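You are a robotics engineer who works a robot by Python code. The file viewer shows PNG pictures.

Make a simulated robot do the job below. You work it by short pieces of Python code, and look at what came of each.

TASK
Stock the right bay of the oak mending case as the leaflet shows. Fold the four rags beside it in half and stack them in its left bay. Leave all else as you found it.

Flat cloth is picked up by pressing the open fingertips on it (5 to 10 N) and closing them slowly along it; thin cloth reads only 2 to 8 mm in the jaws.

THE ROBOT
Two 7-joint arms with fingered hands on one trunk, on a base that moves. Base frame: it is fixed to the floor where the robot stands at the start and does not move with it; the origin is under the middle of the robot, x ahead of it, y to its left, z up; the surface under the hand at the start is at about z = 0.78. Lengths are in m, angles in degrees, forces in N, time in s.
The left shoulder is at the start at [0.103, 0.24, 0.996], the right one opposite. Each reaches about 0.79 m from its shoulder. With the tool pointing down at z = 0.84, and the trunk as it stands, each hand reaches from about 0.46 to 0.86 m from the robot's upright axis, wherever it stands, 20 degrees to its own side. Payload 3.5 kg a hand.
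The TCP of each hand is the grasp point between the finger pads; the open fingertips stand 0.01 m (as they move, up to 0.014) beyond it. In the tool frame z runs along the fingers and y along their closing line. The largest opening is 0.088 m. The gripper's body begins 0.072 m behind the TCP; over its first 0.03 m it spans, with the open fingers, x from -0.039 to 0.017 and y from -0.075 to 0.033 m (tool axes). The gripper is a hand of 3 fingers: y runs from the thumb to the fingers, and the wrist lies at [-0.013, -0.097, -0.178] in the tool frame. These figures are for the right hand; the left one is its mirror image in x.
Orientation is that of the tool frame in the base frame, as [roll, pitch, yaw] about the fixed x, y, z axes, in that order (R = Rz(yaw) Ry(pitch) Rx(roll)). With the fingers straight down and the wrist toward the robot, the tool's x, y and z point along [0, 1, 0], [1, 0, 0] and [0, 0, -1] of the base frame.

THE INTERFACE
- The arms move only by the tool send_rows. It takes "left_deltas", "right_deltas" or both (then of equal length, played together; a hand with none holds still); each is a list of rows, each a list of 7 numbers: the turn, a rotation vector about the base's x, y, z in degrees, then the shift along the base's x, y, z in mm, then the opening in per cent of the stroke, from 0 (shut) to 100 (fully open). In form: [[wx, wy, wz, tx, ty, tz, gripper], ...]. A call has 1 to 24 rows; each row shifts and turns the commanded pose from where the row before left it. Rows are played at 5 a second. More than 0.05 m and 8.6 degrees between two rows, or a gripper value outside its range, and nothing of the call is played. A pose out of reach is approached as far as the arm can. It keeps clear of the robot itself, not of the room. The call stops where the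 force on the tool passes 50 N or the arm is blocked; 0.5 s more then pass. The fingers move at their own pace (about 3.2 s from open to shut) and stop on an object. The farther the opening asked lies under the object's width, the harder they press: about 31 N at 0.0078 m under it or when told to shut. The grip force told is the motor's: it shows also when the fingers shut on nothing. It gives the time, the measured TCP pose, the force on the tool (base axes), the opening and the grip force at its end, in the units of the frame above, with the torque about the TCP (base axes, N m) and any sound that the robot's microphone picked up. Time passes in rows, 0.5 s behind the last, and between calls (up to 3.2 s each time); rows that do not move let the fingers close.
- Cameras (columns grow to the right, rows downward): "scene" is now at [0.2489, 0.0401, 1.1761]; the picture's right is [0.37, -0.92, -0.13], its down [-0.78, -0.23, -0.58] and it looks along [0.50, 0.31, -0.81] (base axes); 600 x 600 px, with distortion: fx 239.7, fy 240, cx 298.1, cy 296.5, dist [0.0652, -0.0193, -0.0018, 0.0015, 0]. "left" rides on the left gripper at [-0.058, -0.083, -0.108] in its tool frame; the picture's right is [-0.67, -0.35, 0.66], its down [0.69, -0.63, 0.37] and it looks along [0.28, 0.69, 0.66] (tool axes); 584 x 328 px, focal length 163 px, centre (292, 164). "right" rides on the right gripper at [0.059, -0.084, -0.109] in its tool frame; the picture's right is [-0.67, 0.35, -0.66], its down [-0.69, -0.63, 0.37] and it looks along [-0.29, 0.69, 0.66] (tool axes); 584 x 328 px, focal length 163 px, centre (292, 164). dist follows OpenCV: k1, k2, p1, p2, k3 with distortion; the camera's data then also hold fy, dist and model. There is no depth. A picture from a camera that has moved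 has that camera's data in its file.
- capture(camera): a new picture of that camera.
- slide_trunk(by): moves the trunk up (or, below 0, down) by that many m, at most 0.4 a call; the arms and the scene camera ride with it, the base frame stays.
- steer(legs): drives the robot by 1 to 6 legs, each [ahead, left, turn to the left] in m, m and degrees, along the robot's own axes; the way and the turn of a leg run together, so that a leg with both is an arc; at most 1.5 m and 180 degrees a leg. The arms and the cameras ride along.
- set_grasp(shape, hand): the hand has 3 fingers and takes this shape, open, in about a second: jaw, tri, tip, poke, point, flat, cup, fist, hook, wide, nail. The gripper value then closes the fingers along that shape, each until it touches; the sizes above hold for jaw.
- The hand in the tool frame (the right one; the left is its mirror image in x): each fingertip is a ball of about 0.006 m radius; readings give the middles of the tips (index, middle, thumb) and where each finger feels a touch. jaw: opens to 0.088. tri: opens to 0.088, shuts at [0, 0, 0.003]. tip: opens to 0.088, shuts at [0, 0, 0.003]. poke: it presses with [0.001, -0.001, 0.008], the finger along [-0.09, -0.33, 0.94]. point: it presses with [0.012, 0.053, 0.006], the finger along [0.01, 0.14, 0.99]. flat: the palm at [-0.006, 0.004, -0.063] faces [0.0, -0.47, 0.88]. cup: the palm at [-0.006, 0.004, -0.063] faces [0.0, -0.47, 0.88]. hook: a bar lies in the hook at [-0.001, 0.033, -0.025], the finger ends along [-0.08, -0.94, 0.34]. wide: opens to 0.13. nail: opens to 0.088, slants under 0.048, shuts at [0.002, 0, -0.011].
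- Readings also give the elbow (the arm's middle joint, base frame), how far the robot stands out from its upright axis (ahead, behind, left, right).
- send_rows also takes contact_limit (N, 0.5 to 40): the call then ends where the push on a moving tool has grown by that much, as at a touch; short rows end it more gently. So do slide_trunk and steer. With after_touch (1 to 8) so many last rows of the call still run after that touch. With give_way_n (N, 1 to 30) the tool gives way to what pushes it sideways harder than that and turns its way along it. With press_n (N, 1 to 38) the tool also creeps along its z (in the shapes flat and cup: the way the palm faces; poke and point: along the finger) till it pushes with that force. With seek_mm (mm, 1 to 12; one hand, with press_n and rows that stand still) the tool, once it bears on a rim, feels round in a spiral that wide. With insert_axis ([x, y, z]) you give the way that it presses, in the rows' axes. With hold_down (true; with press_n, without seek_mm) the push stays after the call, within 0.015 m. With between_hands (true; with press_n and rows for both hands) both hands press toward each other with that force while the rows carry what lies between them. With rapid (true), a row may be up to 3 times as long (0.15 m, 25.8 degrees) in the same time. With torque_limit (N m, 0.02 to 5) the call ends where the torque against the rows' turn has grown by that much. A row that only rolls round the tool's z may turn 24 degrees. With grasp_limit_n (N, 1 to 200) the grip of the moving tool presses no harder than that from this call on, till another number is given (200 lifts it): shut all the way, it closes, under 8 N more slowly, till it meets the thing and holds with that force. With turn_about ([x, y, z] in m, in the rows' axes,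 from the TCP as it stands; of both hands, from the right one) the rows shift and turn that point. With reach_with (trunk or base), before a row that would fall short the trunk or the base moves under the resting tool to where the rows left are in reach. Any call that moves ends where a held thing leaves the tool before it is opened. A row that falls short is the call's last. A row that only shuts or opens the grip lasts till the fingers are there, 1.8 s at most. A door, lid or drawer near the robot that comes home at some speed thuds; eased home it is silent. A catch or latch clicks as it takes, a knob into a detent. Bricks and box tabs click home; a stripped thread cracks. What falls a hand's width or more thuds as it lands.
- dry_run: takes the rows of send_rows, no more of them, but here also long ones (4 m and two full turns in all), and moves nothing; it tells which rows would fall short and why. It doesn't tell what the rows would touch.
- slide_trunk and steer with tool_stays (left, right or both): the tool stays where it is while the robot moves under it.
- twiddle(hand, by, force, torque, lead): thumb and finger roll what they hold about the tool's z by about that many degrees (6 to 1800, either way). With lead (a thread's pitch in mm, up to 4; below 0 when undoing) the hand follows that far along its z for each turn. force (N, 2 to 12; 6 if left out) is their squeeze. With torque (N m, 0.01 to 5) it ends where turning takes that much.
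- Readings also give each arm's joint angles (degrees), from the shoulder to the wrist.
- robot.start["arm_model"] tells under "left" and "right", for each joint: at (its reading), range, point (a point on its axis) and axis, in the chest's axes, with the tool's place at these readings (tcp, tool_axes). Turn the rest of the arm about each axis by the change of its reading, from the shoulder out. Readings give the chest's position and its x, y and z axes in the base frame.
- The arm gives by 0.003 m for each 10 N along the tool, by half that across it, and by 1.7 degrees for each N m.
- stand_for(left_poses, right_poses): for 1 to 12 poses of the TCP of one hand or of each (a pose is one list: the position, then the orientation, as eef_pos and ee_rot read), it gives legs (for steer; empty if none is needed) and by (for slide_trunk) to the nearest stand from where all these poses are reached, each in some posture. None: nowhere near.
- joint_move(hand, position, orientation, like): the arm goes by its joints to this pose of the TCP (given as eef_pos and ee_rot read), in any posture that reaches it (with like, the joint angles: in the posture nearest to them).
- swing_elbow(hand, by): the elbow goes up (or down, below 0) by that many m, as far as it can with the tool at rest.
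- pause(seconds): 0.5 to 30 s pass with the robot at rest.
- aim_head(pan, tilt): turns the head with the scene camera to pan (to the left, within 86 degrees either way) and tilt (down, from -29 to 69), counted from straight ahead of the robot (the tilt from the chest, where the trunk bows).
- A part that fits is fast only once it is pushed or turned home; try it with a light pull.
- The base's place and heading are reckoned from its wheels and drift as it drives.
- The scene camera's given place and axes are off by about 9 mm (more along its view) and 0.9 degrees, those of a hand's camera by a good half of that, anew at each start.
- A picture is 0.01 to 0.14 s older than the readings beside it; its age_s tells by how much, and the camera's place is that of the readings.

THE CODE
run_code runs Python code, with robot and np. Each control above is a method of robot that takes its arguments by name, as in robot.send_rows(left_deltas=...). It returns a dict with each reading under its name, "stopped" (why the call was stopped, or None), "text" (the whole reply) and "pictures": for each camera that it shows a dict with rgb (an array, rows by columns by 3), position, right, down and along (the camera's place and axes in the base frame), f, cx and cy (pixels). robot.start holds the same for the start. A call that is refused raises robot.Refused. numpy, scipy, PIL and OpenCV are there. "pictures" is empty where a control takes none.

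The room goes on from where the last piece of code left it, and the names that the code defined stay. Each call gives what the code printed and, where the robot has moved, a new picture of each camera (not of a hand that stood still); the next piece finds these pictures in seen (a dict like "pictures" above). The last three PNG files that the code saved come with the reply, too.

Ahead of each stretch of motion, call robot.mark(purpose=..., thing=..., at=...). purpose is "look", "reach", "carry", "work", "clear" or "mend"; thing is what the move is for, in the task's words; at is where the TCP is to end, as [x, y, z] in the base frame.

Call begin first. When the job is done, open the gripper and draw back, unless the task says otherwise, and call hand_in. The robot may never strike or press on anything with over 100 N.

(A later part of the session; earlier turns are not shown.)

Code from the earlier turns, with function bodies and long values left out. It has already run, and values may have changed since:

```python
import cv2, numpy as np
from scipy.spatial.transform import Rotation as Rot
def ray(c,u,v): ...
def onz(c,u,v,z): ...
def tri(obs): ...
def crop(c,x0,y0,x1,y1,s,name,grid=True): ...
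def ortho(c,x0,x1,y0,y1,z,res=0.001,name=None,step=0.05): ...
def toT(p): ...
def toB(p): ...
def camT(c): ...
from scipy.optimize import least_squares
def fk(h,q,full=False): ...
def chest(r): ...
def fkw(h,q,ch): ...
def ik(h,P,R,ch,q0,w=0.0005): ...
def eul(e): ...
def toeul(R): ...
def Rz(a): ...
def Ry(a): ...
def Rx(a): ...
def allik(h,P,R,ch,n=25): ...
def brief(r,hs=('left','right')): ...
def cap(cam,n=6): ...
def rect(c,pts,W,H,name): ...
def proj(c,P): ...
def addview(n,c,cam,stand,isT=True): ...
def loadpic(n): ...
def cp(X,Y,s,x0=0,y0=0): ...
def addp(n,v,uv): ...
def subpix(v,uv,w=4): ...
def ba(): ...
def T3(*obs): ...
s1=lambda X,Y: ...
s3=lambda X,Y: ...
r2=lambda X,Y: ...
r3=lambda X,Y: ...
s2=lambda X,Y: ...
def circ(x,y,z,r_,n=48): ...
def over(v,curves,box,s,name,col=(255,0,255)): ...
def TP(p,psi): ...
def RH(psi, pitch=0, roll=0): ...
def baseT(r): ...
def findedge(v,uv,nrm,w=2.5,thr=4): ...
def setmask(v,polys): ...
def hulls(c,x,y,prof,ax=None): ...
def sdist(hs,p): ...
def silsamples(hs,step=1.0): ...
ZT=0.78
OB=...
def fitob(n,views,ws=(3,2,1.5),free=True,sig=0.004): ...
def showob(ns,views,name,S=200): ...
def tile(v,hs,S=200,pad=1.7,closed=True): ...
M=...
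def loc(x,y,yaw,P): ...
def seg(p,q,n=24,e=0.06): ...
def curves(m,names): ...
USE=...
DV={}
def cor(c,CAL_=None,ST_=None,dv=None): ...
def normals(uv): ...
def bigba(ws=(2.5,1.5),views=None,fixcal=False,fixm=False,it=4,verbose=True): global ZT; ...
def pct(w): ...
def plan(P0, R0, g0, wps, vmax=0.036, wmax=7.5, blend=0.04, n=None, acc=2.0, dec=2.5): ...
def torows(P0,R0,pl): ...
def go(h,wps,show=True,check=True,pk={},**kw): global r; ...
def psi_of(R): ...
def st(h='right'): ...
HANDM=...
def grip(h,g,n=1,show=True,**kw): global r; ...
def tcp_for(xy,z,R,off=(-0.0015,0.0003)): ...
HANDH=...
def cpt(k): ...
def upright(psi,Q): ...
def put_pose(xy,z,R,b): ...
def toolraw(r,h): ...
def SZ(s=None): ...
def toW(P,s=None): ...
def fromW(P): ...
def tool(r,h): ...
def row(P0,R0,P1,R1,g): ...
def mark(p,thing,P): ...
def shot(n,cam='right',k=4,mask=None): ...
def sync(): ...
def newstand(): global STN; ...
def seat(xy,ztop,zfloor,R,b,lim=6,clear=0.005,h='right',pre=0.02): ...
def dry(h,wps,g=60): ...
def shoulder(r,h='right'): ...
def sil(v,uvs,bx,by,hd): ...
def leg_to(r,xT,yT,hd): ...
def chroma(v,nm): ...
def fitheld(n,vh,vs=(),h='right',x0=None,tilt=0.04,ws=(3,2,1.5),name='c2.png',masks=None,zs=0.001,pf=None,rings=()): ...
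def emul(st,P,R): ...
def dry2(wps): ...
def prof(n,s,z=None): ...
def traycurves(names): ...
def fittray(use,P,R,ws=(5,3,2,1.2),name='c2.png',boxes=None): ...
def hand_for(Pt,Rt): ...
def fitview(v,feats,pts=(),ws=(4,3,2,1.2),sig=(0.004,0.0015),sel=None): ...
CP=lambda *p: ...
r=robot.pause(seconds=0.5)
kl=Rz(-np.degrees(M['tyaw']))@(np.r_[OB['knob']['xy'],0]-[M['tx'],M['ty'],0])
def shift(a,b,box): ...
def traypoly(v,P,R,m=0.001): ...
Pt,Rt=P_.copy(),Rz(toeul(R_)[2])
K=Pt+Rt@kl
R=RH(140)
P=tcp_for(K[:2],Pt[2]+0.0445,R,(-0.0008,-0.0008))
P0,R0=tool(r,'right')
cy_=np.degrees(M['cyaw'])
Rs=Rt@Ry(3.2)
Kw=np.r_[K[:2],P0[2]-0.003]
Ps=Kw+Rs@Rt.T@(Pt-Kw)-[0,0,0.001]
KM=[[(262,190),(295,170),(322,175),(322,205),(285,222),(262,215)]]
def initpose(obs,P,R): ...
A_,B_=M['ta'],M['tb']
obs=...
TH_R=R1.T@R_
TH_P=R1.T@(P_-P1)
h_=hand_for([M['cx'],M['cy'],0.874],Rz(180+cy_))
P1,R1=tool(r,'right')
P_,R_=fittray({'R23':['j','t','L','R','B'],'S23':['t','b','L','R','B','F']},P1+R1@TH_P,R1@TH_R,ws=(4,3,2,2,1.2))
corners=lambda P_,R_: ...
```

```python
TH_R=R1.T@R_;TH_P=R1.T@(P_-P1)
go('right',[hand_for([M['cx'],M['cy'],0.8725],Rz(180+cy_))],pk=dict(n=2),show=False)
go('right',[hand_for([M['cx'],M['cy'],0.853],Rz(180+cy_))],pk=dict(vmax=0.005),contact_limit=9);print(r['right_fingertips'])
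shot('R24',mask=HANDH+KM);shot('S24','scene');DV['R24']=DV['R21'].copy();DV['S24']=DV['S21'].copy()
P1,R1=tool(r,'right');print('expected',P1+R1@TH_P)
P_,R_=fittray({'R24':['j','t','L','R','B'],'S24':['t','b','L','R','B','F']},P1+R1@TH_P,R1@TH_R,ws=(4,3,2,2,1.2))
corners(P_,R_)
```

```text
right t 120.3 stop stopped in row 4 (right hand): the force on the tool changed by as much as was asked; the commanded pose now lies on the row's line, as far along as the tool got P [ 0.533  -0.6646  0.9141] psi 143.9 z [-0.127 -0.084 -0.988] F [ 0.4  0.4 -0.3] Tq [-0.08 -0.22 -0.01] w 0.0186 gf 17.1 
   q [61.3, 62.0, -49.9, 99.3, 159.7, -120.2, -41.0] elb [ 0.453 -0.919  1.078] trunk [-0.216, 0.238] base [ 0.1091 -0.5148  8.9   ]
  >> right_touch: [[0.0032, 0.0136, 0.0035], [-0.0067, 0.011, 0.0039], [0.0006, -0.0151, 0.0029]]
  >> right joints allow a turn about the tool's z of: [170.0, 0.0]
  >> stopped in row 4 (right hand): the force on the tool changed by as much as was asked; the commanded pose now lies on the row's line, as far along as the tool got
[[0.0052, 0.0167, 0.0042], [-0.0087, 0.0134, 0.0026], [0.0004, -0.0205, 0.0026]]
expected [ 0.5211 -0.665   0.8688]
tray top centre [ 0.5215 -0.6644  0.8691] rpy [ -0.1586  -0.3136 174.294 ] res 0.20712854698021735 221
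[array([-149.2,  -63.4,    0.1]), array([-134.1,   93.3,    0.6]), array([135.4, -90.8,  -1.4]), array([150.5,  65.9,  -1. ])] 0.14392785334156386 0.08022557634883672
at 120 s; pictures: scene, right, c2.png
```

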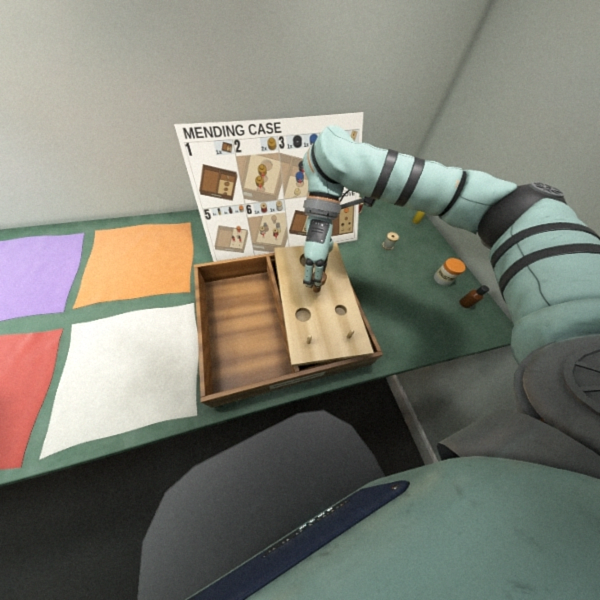

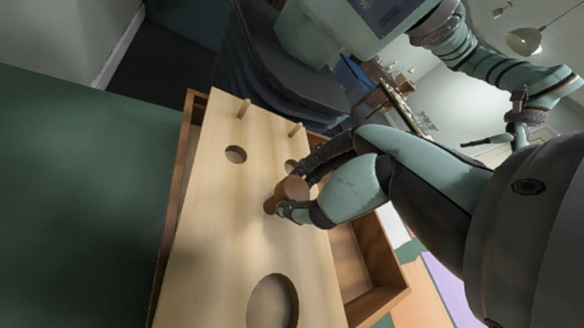

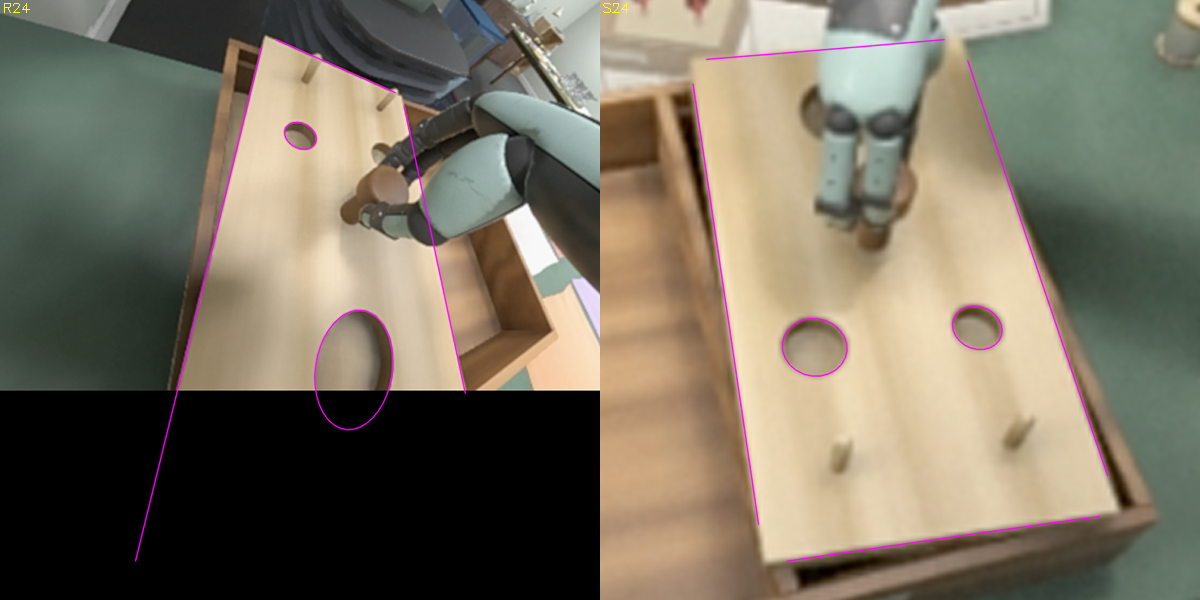

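```python
def turn_knob(dth,dxy=(0,0),dz=0.0,n=6,**kw):
    P1,R1=tool(r,'right');K=P_+R_@kl;K[2]=P1[2]
    go('right',[(K+Rz(dth)@(P1-K)+[dxy[0],dxy[1],dz],Rz(dth)@R1,None)],pk=dict(n=n),**kw);print(r['right_fingertips'])
NS=25
def meas(Rg,ws=(5,4,3,2,2,1.2),dz=0):
    global P_,R_,NS
    a,b='R%d'%NS,'S%d'%NS;NS+=1
    shot(a,mask=HANDH+KM);shot(b,'scene');DV[a]=DV['R21'].copy();DV[b]=DV['S21'].copy()
    P_,R_=fittray({a:['j','t','L','R','B'],b:['t','b','L','R','B','F']},P_+[0,0,dz],Rg,ws=ws);corners(P_,R_)
turn_knob(6.0,(-0.0005,0.0),0.0)
meas(Rz(4)@R_)
```

```text
right t 121.5 stop None P [ 0.5325 -0.6651  0.9136] psi 149.6 z [-0.118 -0.104 -0.987] F [ 0.2  0.1 -3.7] Tq [ 0.08 -0.11  0.01] w 0.0186 gf 17.3 
   q [63.5, 60.8, -52.3, 98.4, 162.1, -124.5, -42.2] elb [ 0.459 -0.912  1.081] trunk [-0.216, 0.238] base [ 0.1091 -0.5148  8.9   ]
  >> right_touch: [[0.0038, 0.0131, 0.003], [-0.0081, 0.0111, 0.0042], [0.0001, -0.0166, 0.0027]]
  >> right joints allow a turn about the tool's z of: [170.0, 0.0]
[[0.0052, 0.0167, 0.0042], [-0.0087, 0.0134, 0.0026], [0.0, -0.0191, 0.0017]]
tray top centre [ 0.5217 -0.6652  0.8682] rpy [  -0.8911    0.554  -178.3316] res 0.19370772682246898 223
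[array([-139.2,  -82.7,   -4. ]), array([-144.4,   74.6,   -1.6]), array([146.6, -73.3,  -1.2]), array([141.4,  84. ,   1.2])] 0.14392785334156386 0.08022557634883672
at 122 s; pictures: scene, right, c2.png
```

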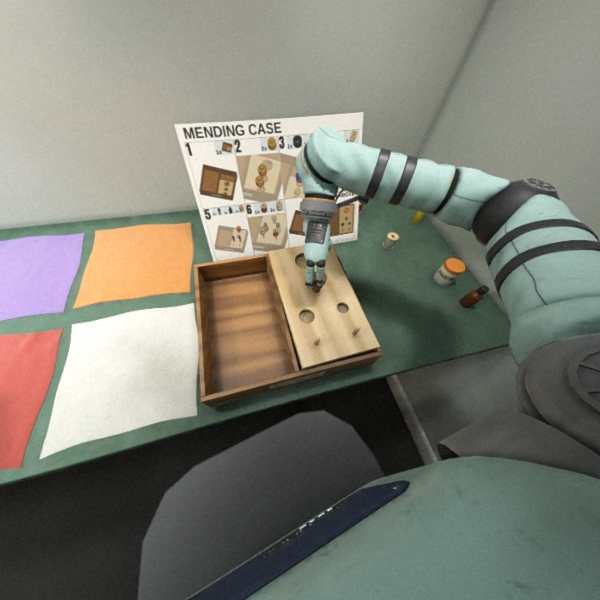

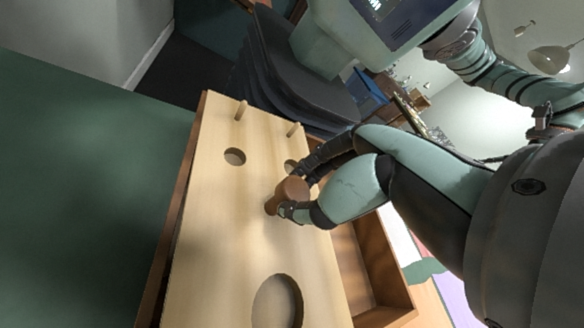

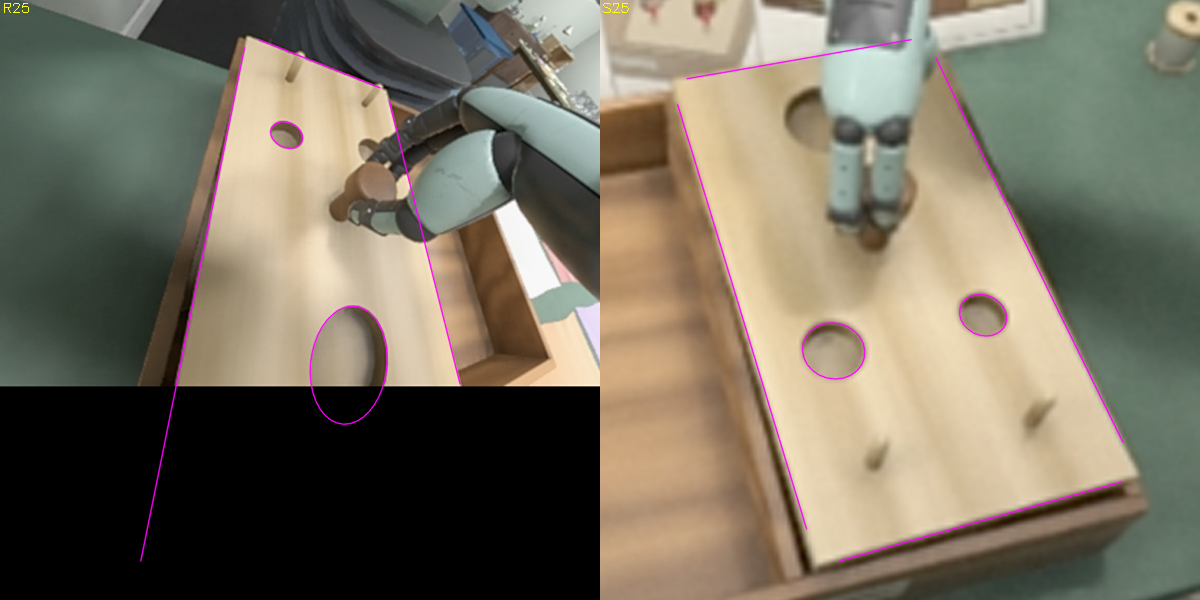

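```python
turn_knob(-2.0,(-0.0014,-0.0008),-0.003,n=5)
meas(Rz(-1.5)@R_,dz=-0.002)
```

```text
right t 122.6 stop None P [ 0.5311 -0.6653  0.9122] psi 148.0 z [-0.123 -0.1   -0.987] F [ 2.6 -0.4  2. ] Tq [ 0.17  0.04 -0.09] w 0.0186 gf 16.6 
   q [62.6, 61.1, -51.7, 98.8, 161.2, -123.1, -42.0] elb [ 0.457 -0.915  1.079] trunk [-0.216, 0.238] base [ 0.1091 -0.5148  8.9   ]
  >> right_touch: [[0.0042, 0.0136, 0.0029], [-0.0088, 0.0123, 0.0043], [0.0004, -0.0156, 0.0025]]
  >> right joints allow a turn about the tool's z of: [170.0, 0.0]
[[0.0052, 0.0167, 0.0042], [-0.0086, 0.015, 0.0027], [-0.001, -0.0198, 0.0023]]
tray top centre [ 0.5199 -0.6647  0.8673] rpy [  -1.4722   -0.1281 -178.2806] res 0.209073566084817 225
[array([-141.2,  -82.2,   -3.9]), array([-146.5,   75.1,    0.1]), array([144.6, -72.5,  -4.6]), array([139.3,  84.8,  -0.5])] 0.14392785334156386 0.08022557634883672
at 123 s; pictures: scene, c2.png
```

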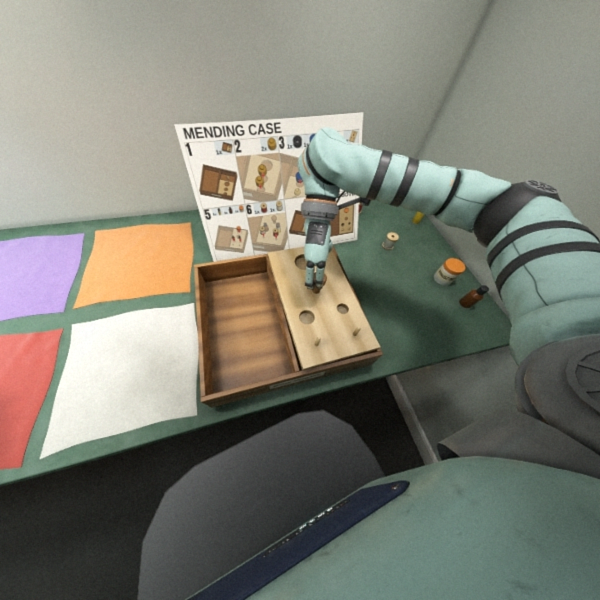

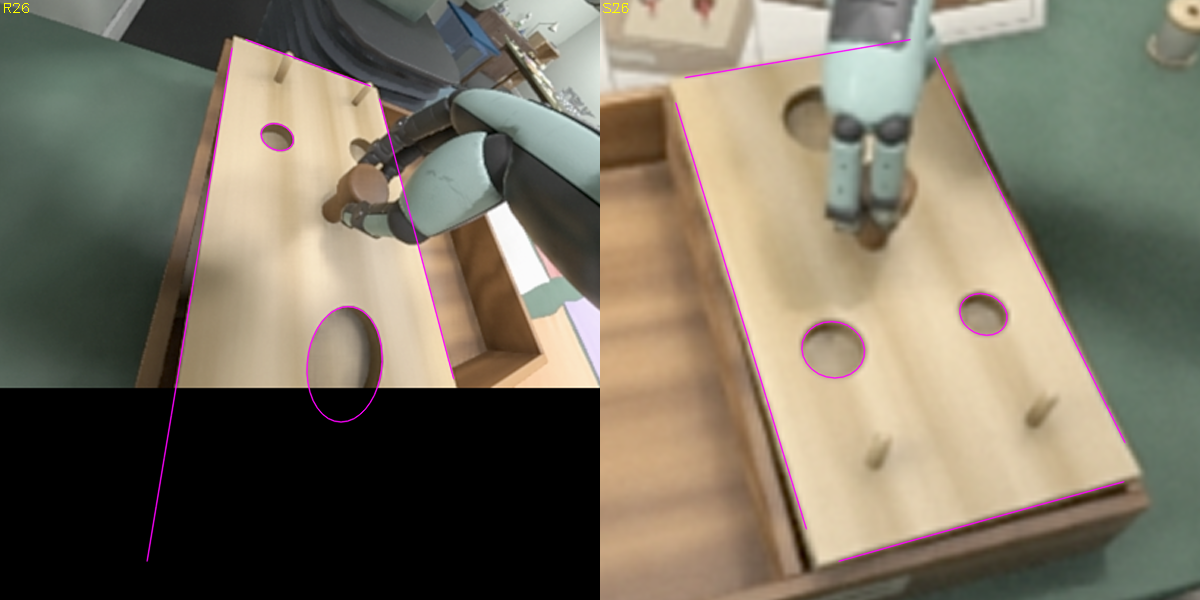

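```python
turn_knob(-5.5,(0.0005,-0.0012),0.0005,n=7)
meas(Rz(-1.5)@R_,dz=-0.001)
```

```text
right t 124.3 stop None P [ 0.5308 -0.6666  0.9121] psi 142.6 z [-0.134 -0.086 -0.987] F [ 1.1 -1.4  1.4] Tq [0.25 0.01 0.01] w 0.0186 gf 17.0 
   q [60.6, 62.5, -49.8, 99.7, 159.2, -119.1, -40.8] elb [ 0.45  -0.923  1.078] trunk [-0.216, 0.238] base [ 0.1091 -0.5148  8.9   ]
  >> right_touch: [[0.0035, 0.0133, 0.0026], [-0.0082, 0.0124, 0.0021], [-0.0019, -0.0162, 0.0027]]
  >> right joints allow a turn about the tool's z of: [170.0, -10.0]
[[0.0059, 0.0154, 0.0046], [-0.0086, 0.015, 0.0027], [-0.0016, -0.0189, 0.0015]]
tray top centre [ 0.5201 -0.6652  0.8671] rpy [  -1.5294   -0.2473 -178.8565] res 0.20506649337821864 225
[array([-141.9,  -81.2,   -4. ]), array([-145.6,   76.1,    0.2]), array([144. , -74.5,  -5.2]), array([140.3,  82.9,  -1. ])] 0.14392785334156386 0.08022557634883672
at 124 s; pictures: scene, right, c2.png
```

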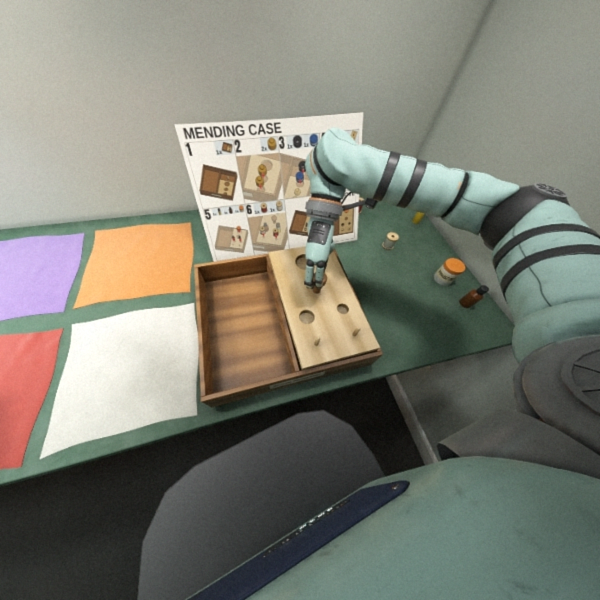

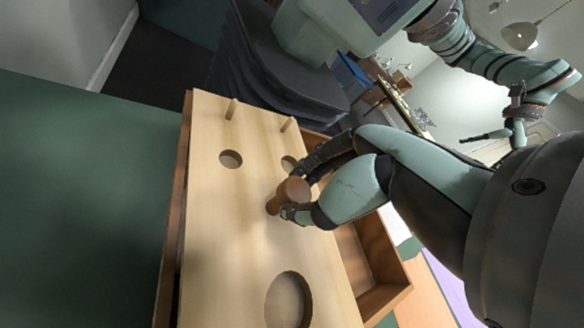

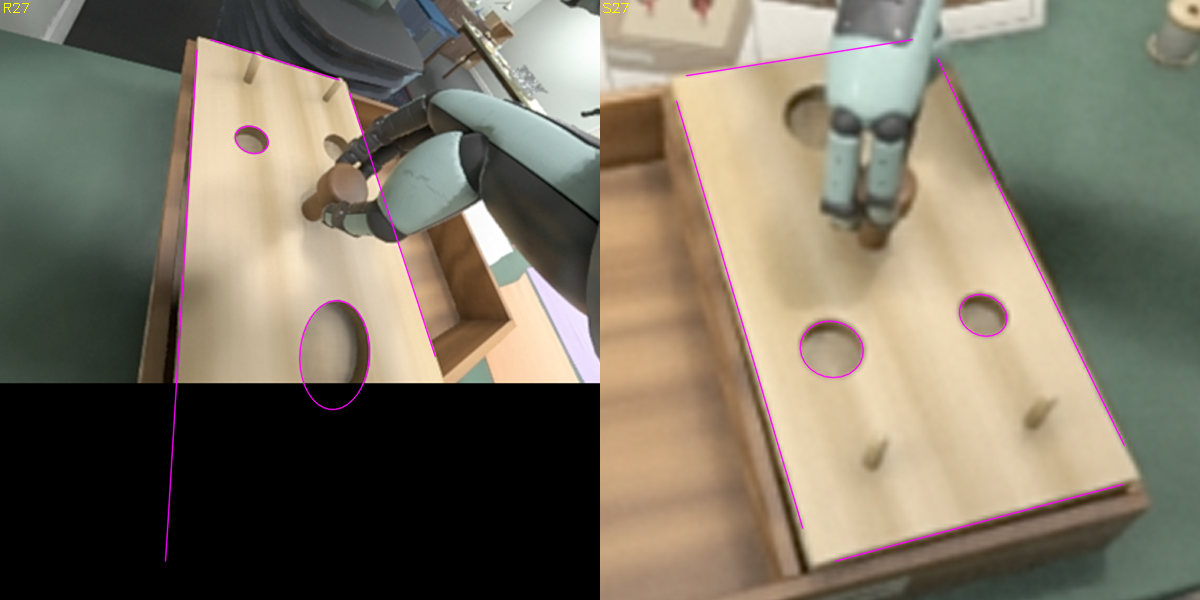

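```python
turn_knob(0.0,(0.0004,-0.0003),0.0018,n=3)
meas(Rz(-1.0)@R_,dz=0.0005,ws=(3,2,2,1.2))
```

```text
right t 125.3 stop None P [ 0.5318 -0.6672  0.9131] psi 142.7 z [-0.133 -0.087 -0.987] F [ 0.2 -1.2 -3.5] Tq [ 0.13 -0.11 -0.02] w 0.0186 gf 16.6 
   q [60.8, 62.6, -49.9, 99.7, 159.4, -119.2, -40.8] elb [ 0.45  -0.923  1.079] trunk [-0.216, 0.238] base [ 0.1091 -0.5148  8.9   ]
  >> right_touch: [[0.0043, 0.0135, 0.0035], [-0.0083, 0.0107, 0.003], [-0.0011, -0.0163, 0.0032]]
  >> right joints allow a turn about the tool's z of: [170.0, -10.0]
[[0.0059, 0.0154, 0.0046], [-0.0086, 0.015, 0.0027], [-0.0007, -0.0198, 0.0032]]
tray top centre [ 0.5211 -0.666   0.8675] rpy [ -1.1725   0.2055 178.4137] res 0.1790470593488928 223
[array([-144.4,  -75.3,   -4.2]), array([-140.6,   82.1,   -0.9]), array([141.5, -82.2,  -3.1]), array([145.2,  75.2,   0.1])] 0.14392785334156386 0.08022557634883672
at 125 s; pictures: scene, c2.png
```

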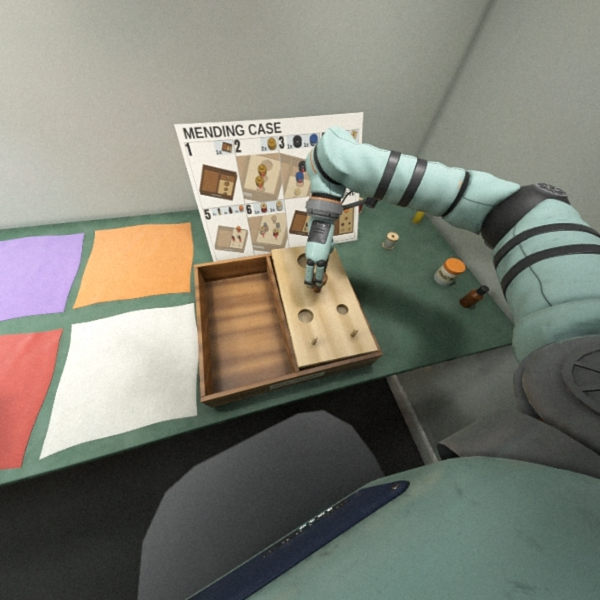

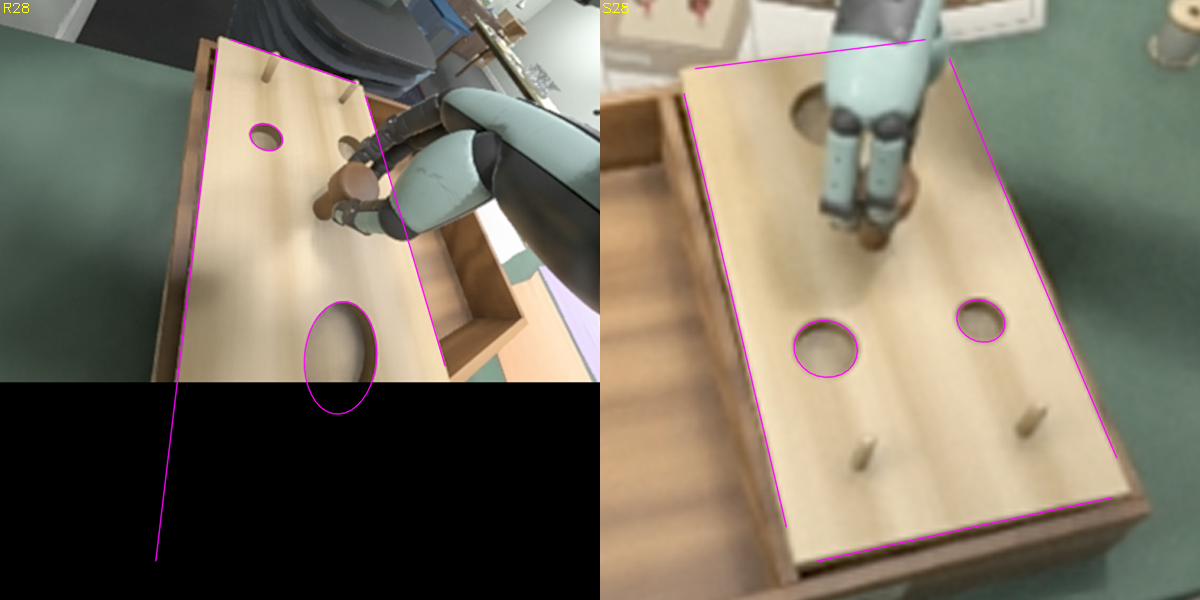

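```python
P1,R1=tool(r,'right');K=P_+R_@kl;K[2]=P1[2]
Pa=K+Rz(2.2)@(P1-K)+[-0.0004,0.0005,-0.002];Ra=Rz(2.2)@R1
go('right',[(Pa,Ra,None),(Pa+[0,0,-0.012],Ra,None)],pk=dict(vmax=0.002,wmax=0.9),contact_limit=10);print(r['right_fingertips'])
dz=tool(r,'right')[0][2]-P1[2]
meas(Rz(1.0)@R_,dz=dz,ws=(4,3,2,2,1.2))
```

```text
right t 127.3 stop stopped in row 8 (right hand): the force on the tool changed by as much as was asked; the commanded pose now lies on the row's line, as far along as the tool got P [ 0.5314 -0.6661  0.9103] psi 144.6 z [-0.13  -0.091 -0.987] F [ 1.8 -0.4 -2.7] Tq [0.17 0.16 0.02] w 0.0186 gf 16.9 
   q [61.3, 61.9, -50.6, 99.2, 159.7, -120.4, -41.5] elb [ 0.453 -0.919  1.078] trunk [-0.216, 0.238] base [ 0.1091 -0.5148  8.9   ]
  >> right_touch: [[0.0041, 0.0132, 0.0027], [-0.0084, 0.0115, 0.0032], [0.0008, -0.0164, 0.003]]
  >> right joints allow a turn about the tool's z of: [170.0, -10.0]
  >> stopped in row 8 (right hand): the force on the tool changed by as much as was asked; the commanded pose now lies on the row's line, as far along as the tool got
[[0.0062, 0.0157, 0.0042], [-0.009, 0.0141, 0.0029], [0.0005, -0.0201, 0.0029]]
tray top centre [ 0.5202 -0.6662  0.8652] rpy [ -0.1936  -0.285  178.5269] res 0.209650970954105 221
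[array([-145.4,  -76.1,   -3.9]), array([-141.9,   81.3,   -3.4]), array([140.5, -82.4,  -5.3]), array([144. ,  75. ,  -4.8])] 0.14392785334156386 0.08022557634883672
at 127 s; pictures: scene, c2.png
```

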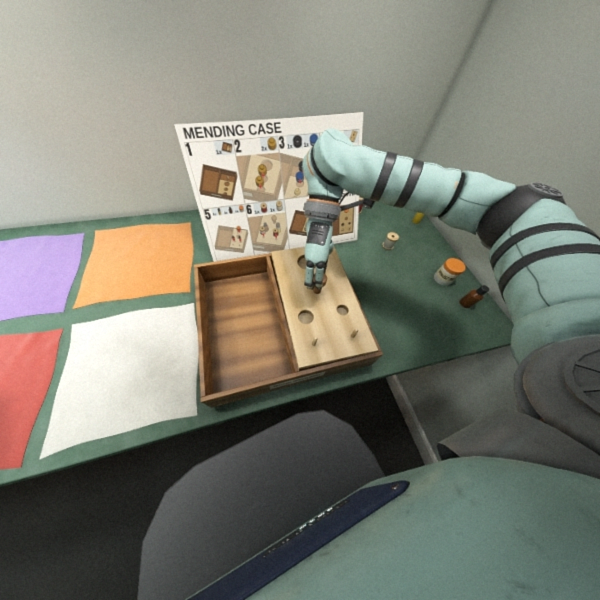

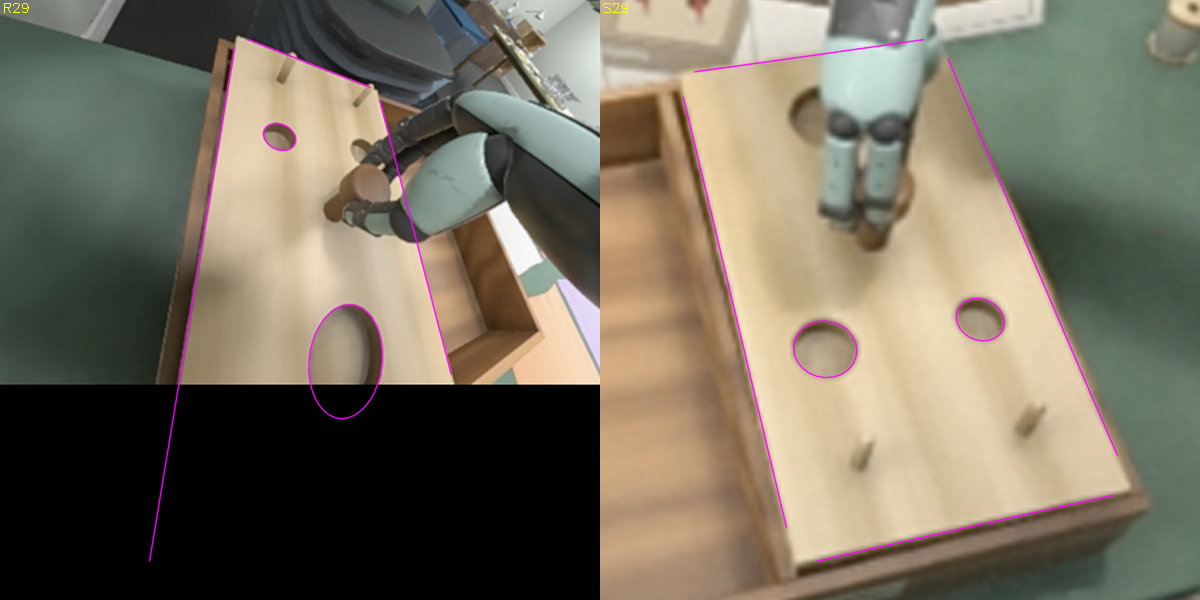

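```python
P1,R1=tool(r,'right');K=P_+R_@kl;K[2]=P1[2]
Pa=K+Rz(2.0)@(P1-K)+[0.0004,0.0005,0.0];Ra=Rz(2.0)@R1
go('right',[(Pa,Ra,None),(Pa+[0,0,-0.010],Ra,None)],pk=dict(vmax=0.002,wmax=0.9),contact_limit=10);print(r['right_fingertips'])
dz=tool(r,'right')[0][2]-P1[2]
meas(Rz(1.0)@R_,dz=dz,ws=(4,3,2,2,1.2))
```

```text
right t 129.2 stop stopped in row 7 (right hand): the force on the tool changed by as much as was asked; the commanded pose now lies on the row's line, as far along as the tool got P [ 0.532  -0.6665  0.9092] psi 146.4 z [-0.125 -0.099 -0.987] F [ 0.  -1.3 -3.4] Tq [ 0.17 -0.14 -0.03] w 0.0186 gf 17.0 
   q [61.9, 61.5, -51.4, 98.9, 160.2, -121.8, -42.0] elb [ 0.455 -0.917  1.078] trunk [-0.216, 0.238] base [ 0.1091 -0.5148  8.8   ]
  >> right_touch: [[0.0036, 0.0131, 0.0023], [-0.0071, 0.011, 0.0034], [0.0007, -0.0163, 0.0024]]
  >> right joints allow a turn about the tool's z of: [170.0, 0.0]
  >> stopped in row 7 (right hand): the force on the tool changed by as much as was asked; the commanded pose now lies on the row's line, as far along as the tool got
[[0.0053, 0.0161, 0.0034], [-0.009, 0.0141, 0.0029], [0.0004, -0.0194, 0.0022]]
tray top centre [ 0.5207 -0.6674  0.8639] rpy [  0.945   -0.2656 179.4018] res 0.1933724872740201 221
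[array([-143.6,  -79.9,   -3.7]), array([-142.6,   77.6,   -6.3]), array([142.3, -81.8,  -5. ]), array([143.4,  75.6,  -7.6])] 0.14392785334156386 0.08022557634883672
at 129 s; pictures: scene, c2.png
```

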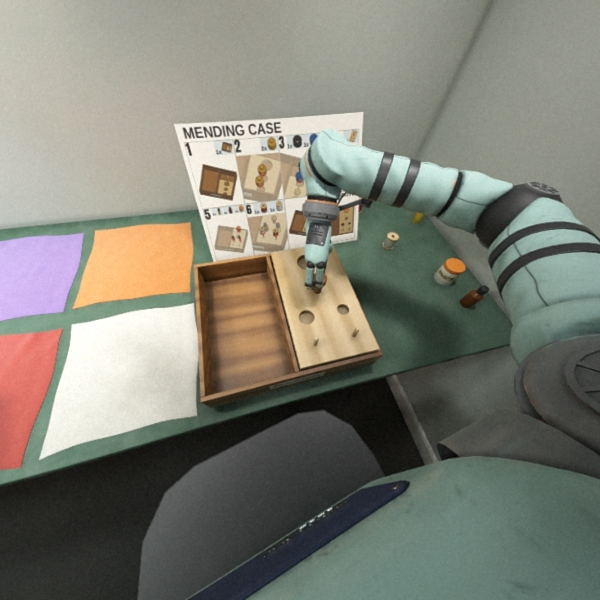

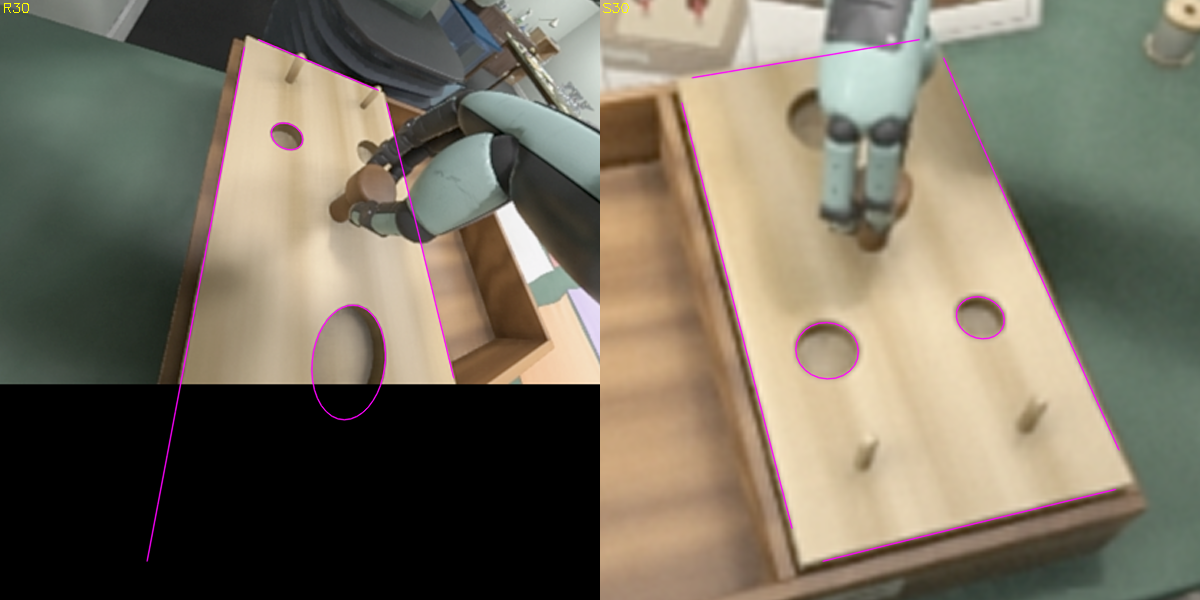

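```python
P1,R1=tool(r,'right');K=P_+R_@kl;K[2]=P1[2]
Pa=K+Rz(0.6)@(P1-K)+[0.0,0.0022,0.0003];Ra=Rz(0.6)@R1
go('right',[(Pa,Ra,None),(Pa+[0,0,-0.010],Ra,None)],pk=dict(vmax=0.0018,wmax=0.9,blend=0.0005),contact_limit=10);print(r['right_fingertips'])
dz=tool(r,'right')[0][2]-P1[2]
meas(Rz(0.3)@R_,dz=dz,ws=(4,3,2,2,1.2))
```

```text
right t 131.2 stop None P [ 0.5315 -0.6642  0.9004] psi 147.0 z [-0.125 -0.099 -0.987] F [ 0.7 -1.2 -2.7] Tq [ 0.11  0.04 -0.13] w 0.0183 gf 17.1 
   q [61.2, 60.4, -51.6, 98.3, 158.9, -121.6, -42.8] elb [ 0.455 -0.914  1.072] trunk [-0.216, 0.238] base [ 0.1091 -0.5148  8.8   ]
  >> right_touch: [[0.004, 0.0131, 0.004], [-0.0081, 0.0107, 0.0027], [0.0013, -0.0159, 0.0033]]
  >> right joints allow a turn about the tool's z of: [170.0, -10.0]
[[0.0053, 0.0161, 0.0034], [-0.009, 0.0141, 0.0029], [0.0004, -0.0194, 0.0022]]
tray top centre [ 0.5203 -0.6645  0.8553] rpy [ -0.6778  -0.5488 179.8061] res 0.18734707064928932 225
[array([-143.5,  -77.5,  -13.9]), array([-143.6,   80. ,  -12. ]), array([142.4, -77.4, -16.6]), array([142.3,  80.1, -14.7])] 0.14392785334156386 0.08022557634883672
at 131 s; pictures: scene, right, c2.png
```

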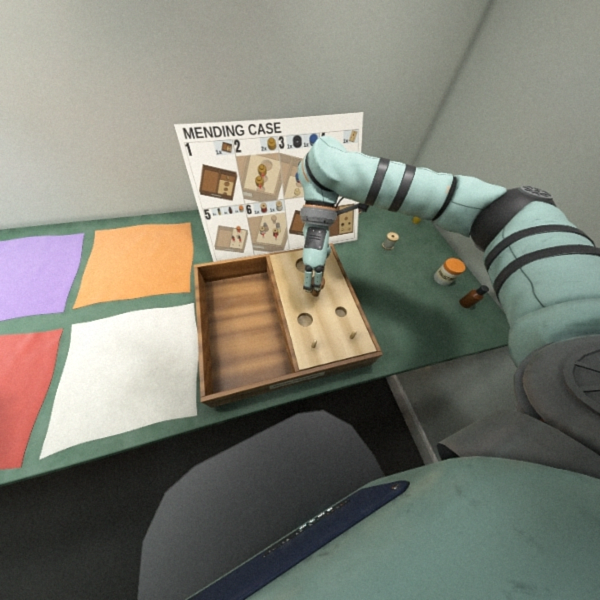

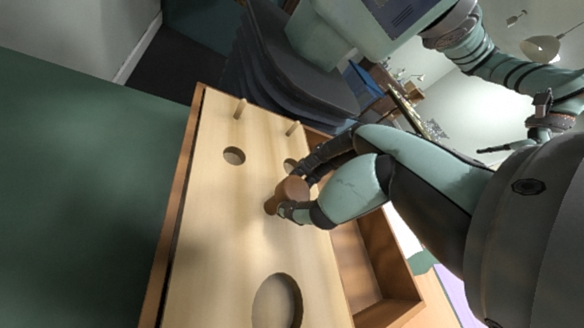

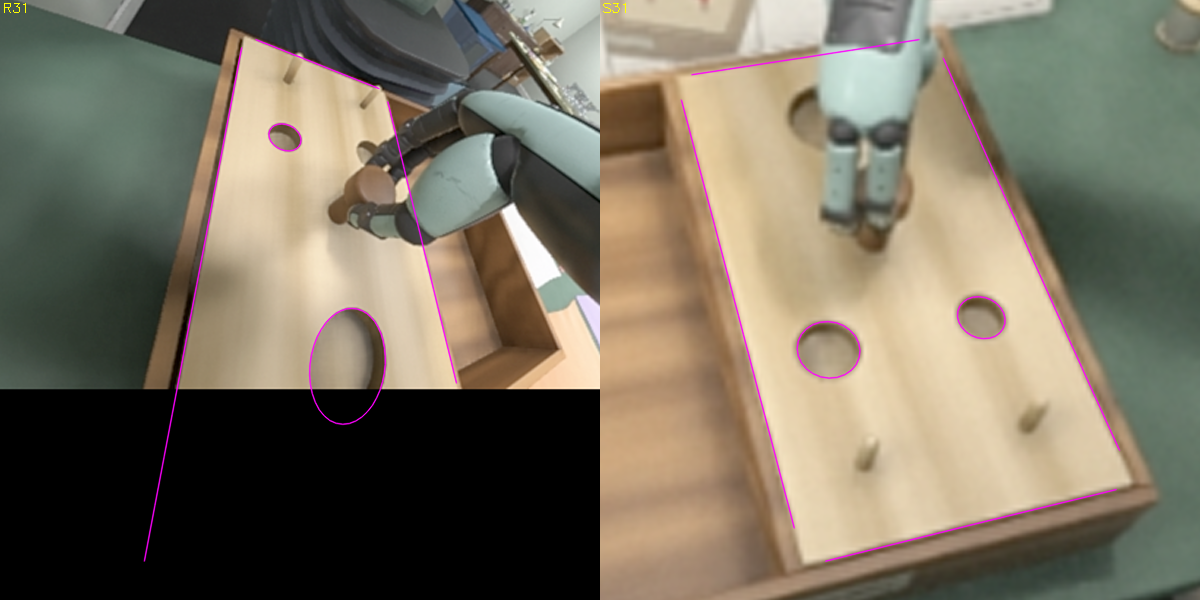

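```python
P1,R1=tool(r,'right')
go('right',[(P1+[0.0002,-0.0007,-0.008],R1,None)],pk=dict(vmax=0.002),contact_limit=9);print(r['right_fingertips'])
dz=tool(r,'right')[0][2]-P1[2]
meas(R_,dz=dz,ws=(3,2,2,1.2))
```

```text
right t 132.6 stop stopped in row 4 (right hand): the force on the tool changed by as much as was asked; the commanded pose now lies on the row's line, as far along as the tool got P [ 0.5321 -0.6646  0.9002] psi 146.9 z [-0.124 -0.1   -0.987] F [ 0.3 -1.  -2.1] Tq [ 0.16 -0.   -0.09] w 0.0186 gf 16.7 
   q [61.3, 60.4, -51.7, 98.2, 158.9, -121.6, -42.9] elb [ 0.456 -0.914  1.072] trunk [-0.216, 0.238] base [ 0.1091 -0.5148  8.9   ]
  >> right_touch: [[0.0034, 0.0127, 0.0027], [-0.008, 0.0116, 0.0036], [-0.0003, -0.0157, 0.0031]]
  >> right joints allow a turn about the tool's z of: [170.0, -10.0]
  >> stopped in row 4 (right hand): the force on the tool changed by as much as was asked; the commanded pose now lies on the row's line, as far along as the tool got
[[0.0053, 0.0161, 0.0034], [-0.009, 0.0141, 0.0029], [0.0001, -0.0188, 0.0026]]
tray top centre [ 0.521  -0.6648  0.8555] rpy [ -0.7169  -0.613  179.9772] res 0.1662741921859691 225
[array([-142.7,  -78.2,  -13.6]), array([-143.2,   79.2,  -11.6]), array([143.2, -77.3, -16.6]), array([142.7,  80.2, -14.6])] 0.14392785334156386 0.08022557634883672
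at 133 s; pictures: scene, c2.png
```

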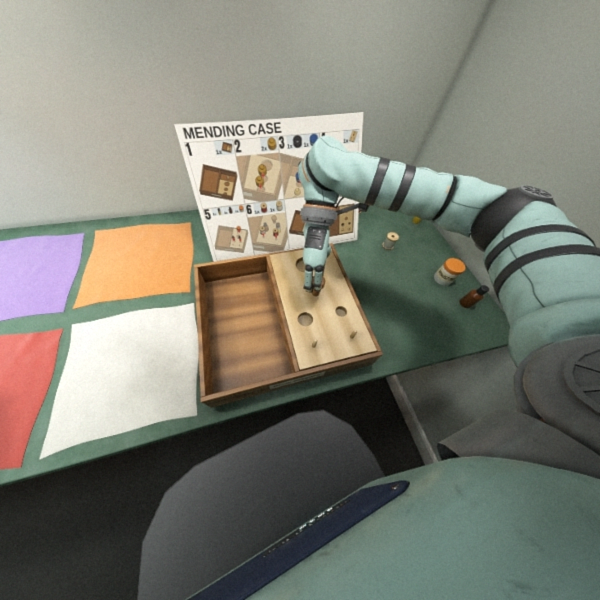

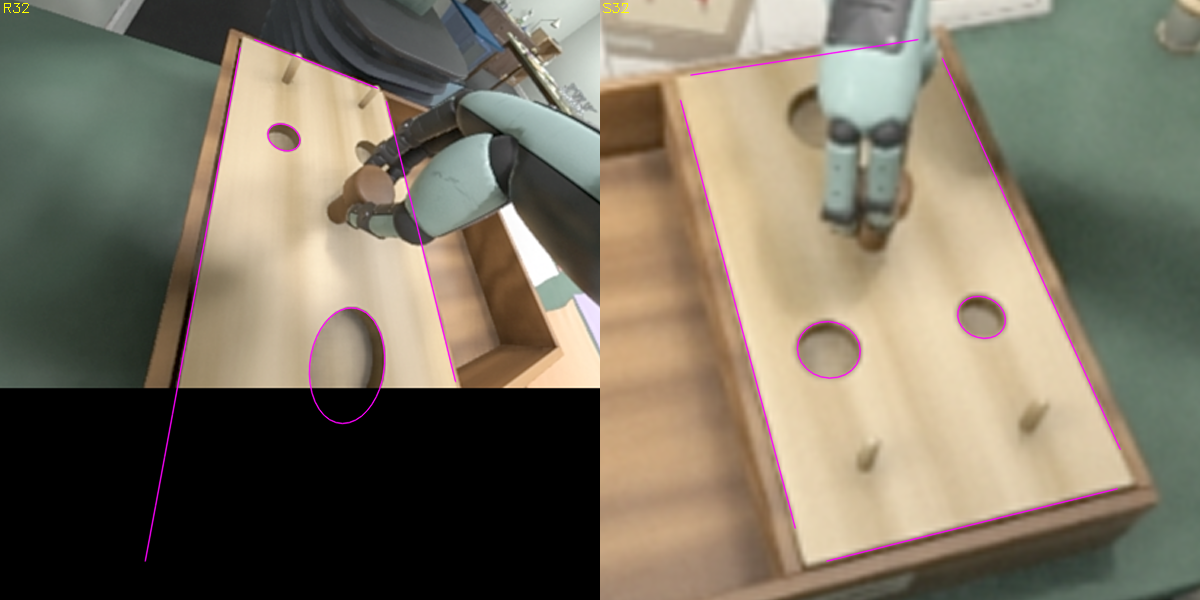

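```python
P0,R0=tool(r,'right')
mark('clear','tray',P0+[0,0,0.06])
grip('right',pct(0.05),show=False)
fitob('tube',['S5','R5','R9','S9','S11','S16'],sig=0.001)
def tcp_at(G,R,off=(-0.001,0.0,0.003)): return np.array(G)-R@np.array(off)
RTU=RH(-22,0,-6);x,y=OB['tube']['xy'];PTU=tcp_at([x,y,ZT+0.056],RTU)
mark('reach','yellow tube',PTU)
go('right',[(P0+[0.004,0.003,0.045],R0,None),([0.56,-0.74,0.97],RH(100),pct(0.046)),([0.70,-1.0,0.96],RH(0,0,-3),pct(0.044)),(PTU+[-0.004,0.004,0.075],RTU,pct(0.044))],pk=dict(wmax=8.45,vmax=0.045,acc=1.5,dec=2.0))
shot('R33',mask=HANDM);shot('S33','scene');DV['S33']=DV['S21'].copy()
showob(['tube'],['R33','S33'],'c1.png',400)
P_,R_=fittray({'S33':['j','t','b','L','R','B','F']},P_,Rz(180),ws=(2,1.5,1.2));corners(P_,R_)
```

```text
tube [ 0.7653 -1.0834  0.0109  0.0882] {'S5': 70, 'R5': 77, 'R9': 105, 'S9': 55, 'S11': 95, 'S16': 76}
right t 139.6 stop None P [ 0.762  -1.079   0.9143] psi -21.7 z [-0.041 -0.102 -0.994] F [0.2 0.  0.6] Tq [ 0.01  0.1  -0.15] w 0.044 gf 0.1 
   q [48.6, 78.7, -36.7, 55.8, 83.6, -63.6, 38.5] elb [ 0.387 -0.987  1.109] trunk [-0.216, 0.238] base [ 0.1091 -0.5148  8.9   ]
  >> right joints allow a turn about the tool's z of: [70.0, -40.0]
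tray top centre [ 0.5221 -0.6651  0.8534] rpy [ -0.3665   0.1727 179.9463] res 0.10701642636566158 173
[array([-141.4,  -78.6,  -17.2]), array([-141.8,   78.9,  -16.2]), array([144.5, -77.8, -16.3]), array([144.1,  79.7, -15.3])] 0.14392785334156386 0.08022557634883672
at 140 s; pictures: scene, right, c1.png, c2.png
```

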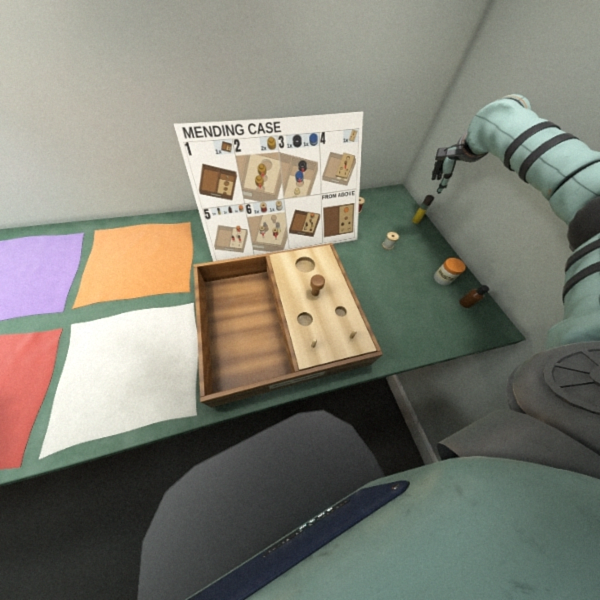

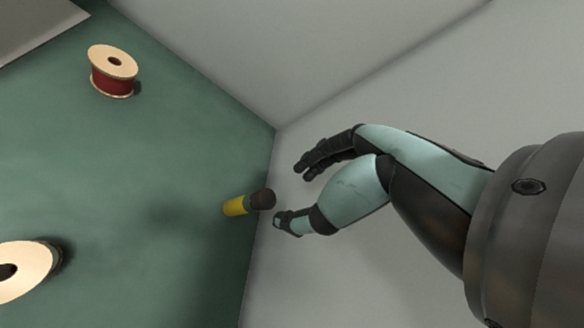

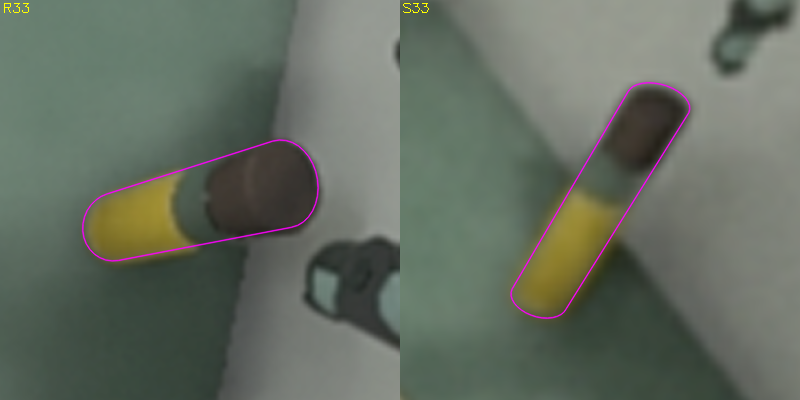

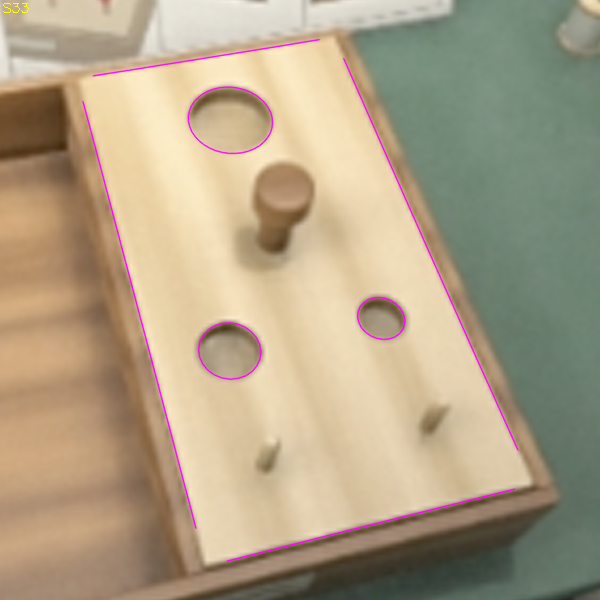

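```python
M.update(ux=float(P_[0]),uy=float(P_[1]),uyaw=np.radians(toeul(R_)[2])%(2*np.pi),uz=0.8535)
USE['S33']='uj ut ub uB uF uR uL Ro Fo'.split()
fitob('tube',['R33','R9','S33','S11'],sig=0.0007)
x,y=OB['tube']['xy'];PTU=tcp_at([x,y,ZT+0.054],RTU,(-0.0012,-0.0005,0.003))
go('right',[(PTU+[0,0,0.045],RTU,None),(PTU,RTU,None)],pk=dict(vmax=0.022))
grip('right',0,n=1,grasp_limit_n=9)
```

```text
tube [ 0.7658 -1.0847  0.0111  0.0874] {'R33': 123, 'R9': 105, 'S33': 77, 'S11': 95}
right t 141.3 stop None P [ 0.7669 -1.0835  0.8367] psi -22.2 z [-0.042 -0.099 -0.994] F [ 0.4 -0.7  1.6] Tq [0.13 0.13 0.11] w 0.044 gf 0.1 
   q [47.0, 70.0, -37.8, 45.2, 78.2, -53.7, 32.6] elb [ 0.404 -0.967  1.069] trunk [-0.216, 0.238] base [ 0.1091 -0.5148  8.9   ]
  >> right joints allow a turn about the tool's z of: [50.0, -20.0]
right t 143.2 stop None P [ 0.767  -1.0834  0.8367] psi -22.1 z [-0.042 -0.099 -0.994] F [ 0.3 -0.8  1.6] Tq [0.14 0.13 0.12] w 0.0161 gf 7.9 
   q [47.0, 70.0, -37.8, 45.2, 78.2, -53.7, 32.6] elb [ 0.404 -0.967  1.069] trunk [-0.216, 0.238] base [ 0.1091 -0.5148  8.9   ]
  >> right_touch: [[0.0028, 0.0065, 0.0029], [-0.0092, 0.0086, 0.003], [-0.0016, -0.0136, 0.0031]]
  >> right joints allow a turn about the tool's z of: [50.0, -20.0]
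   tips [[0.0046, 0.0105, 0.0031], [-0.0101, 0.0129, 0.003], [0.0004, -0.0179, 0.0021]]
at 143 s; pictures: scene, right
```

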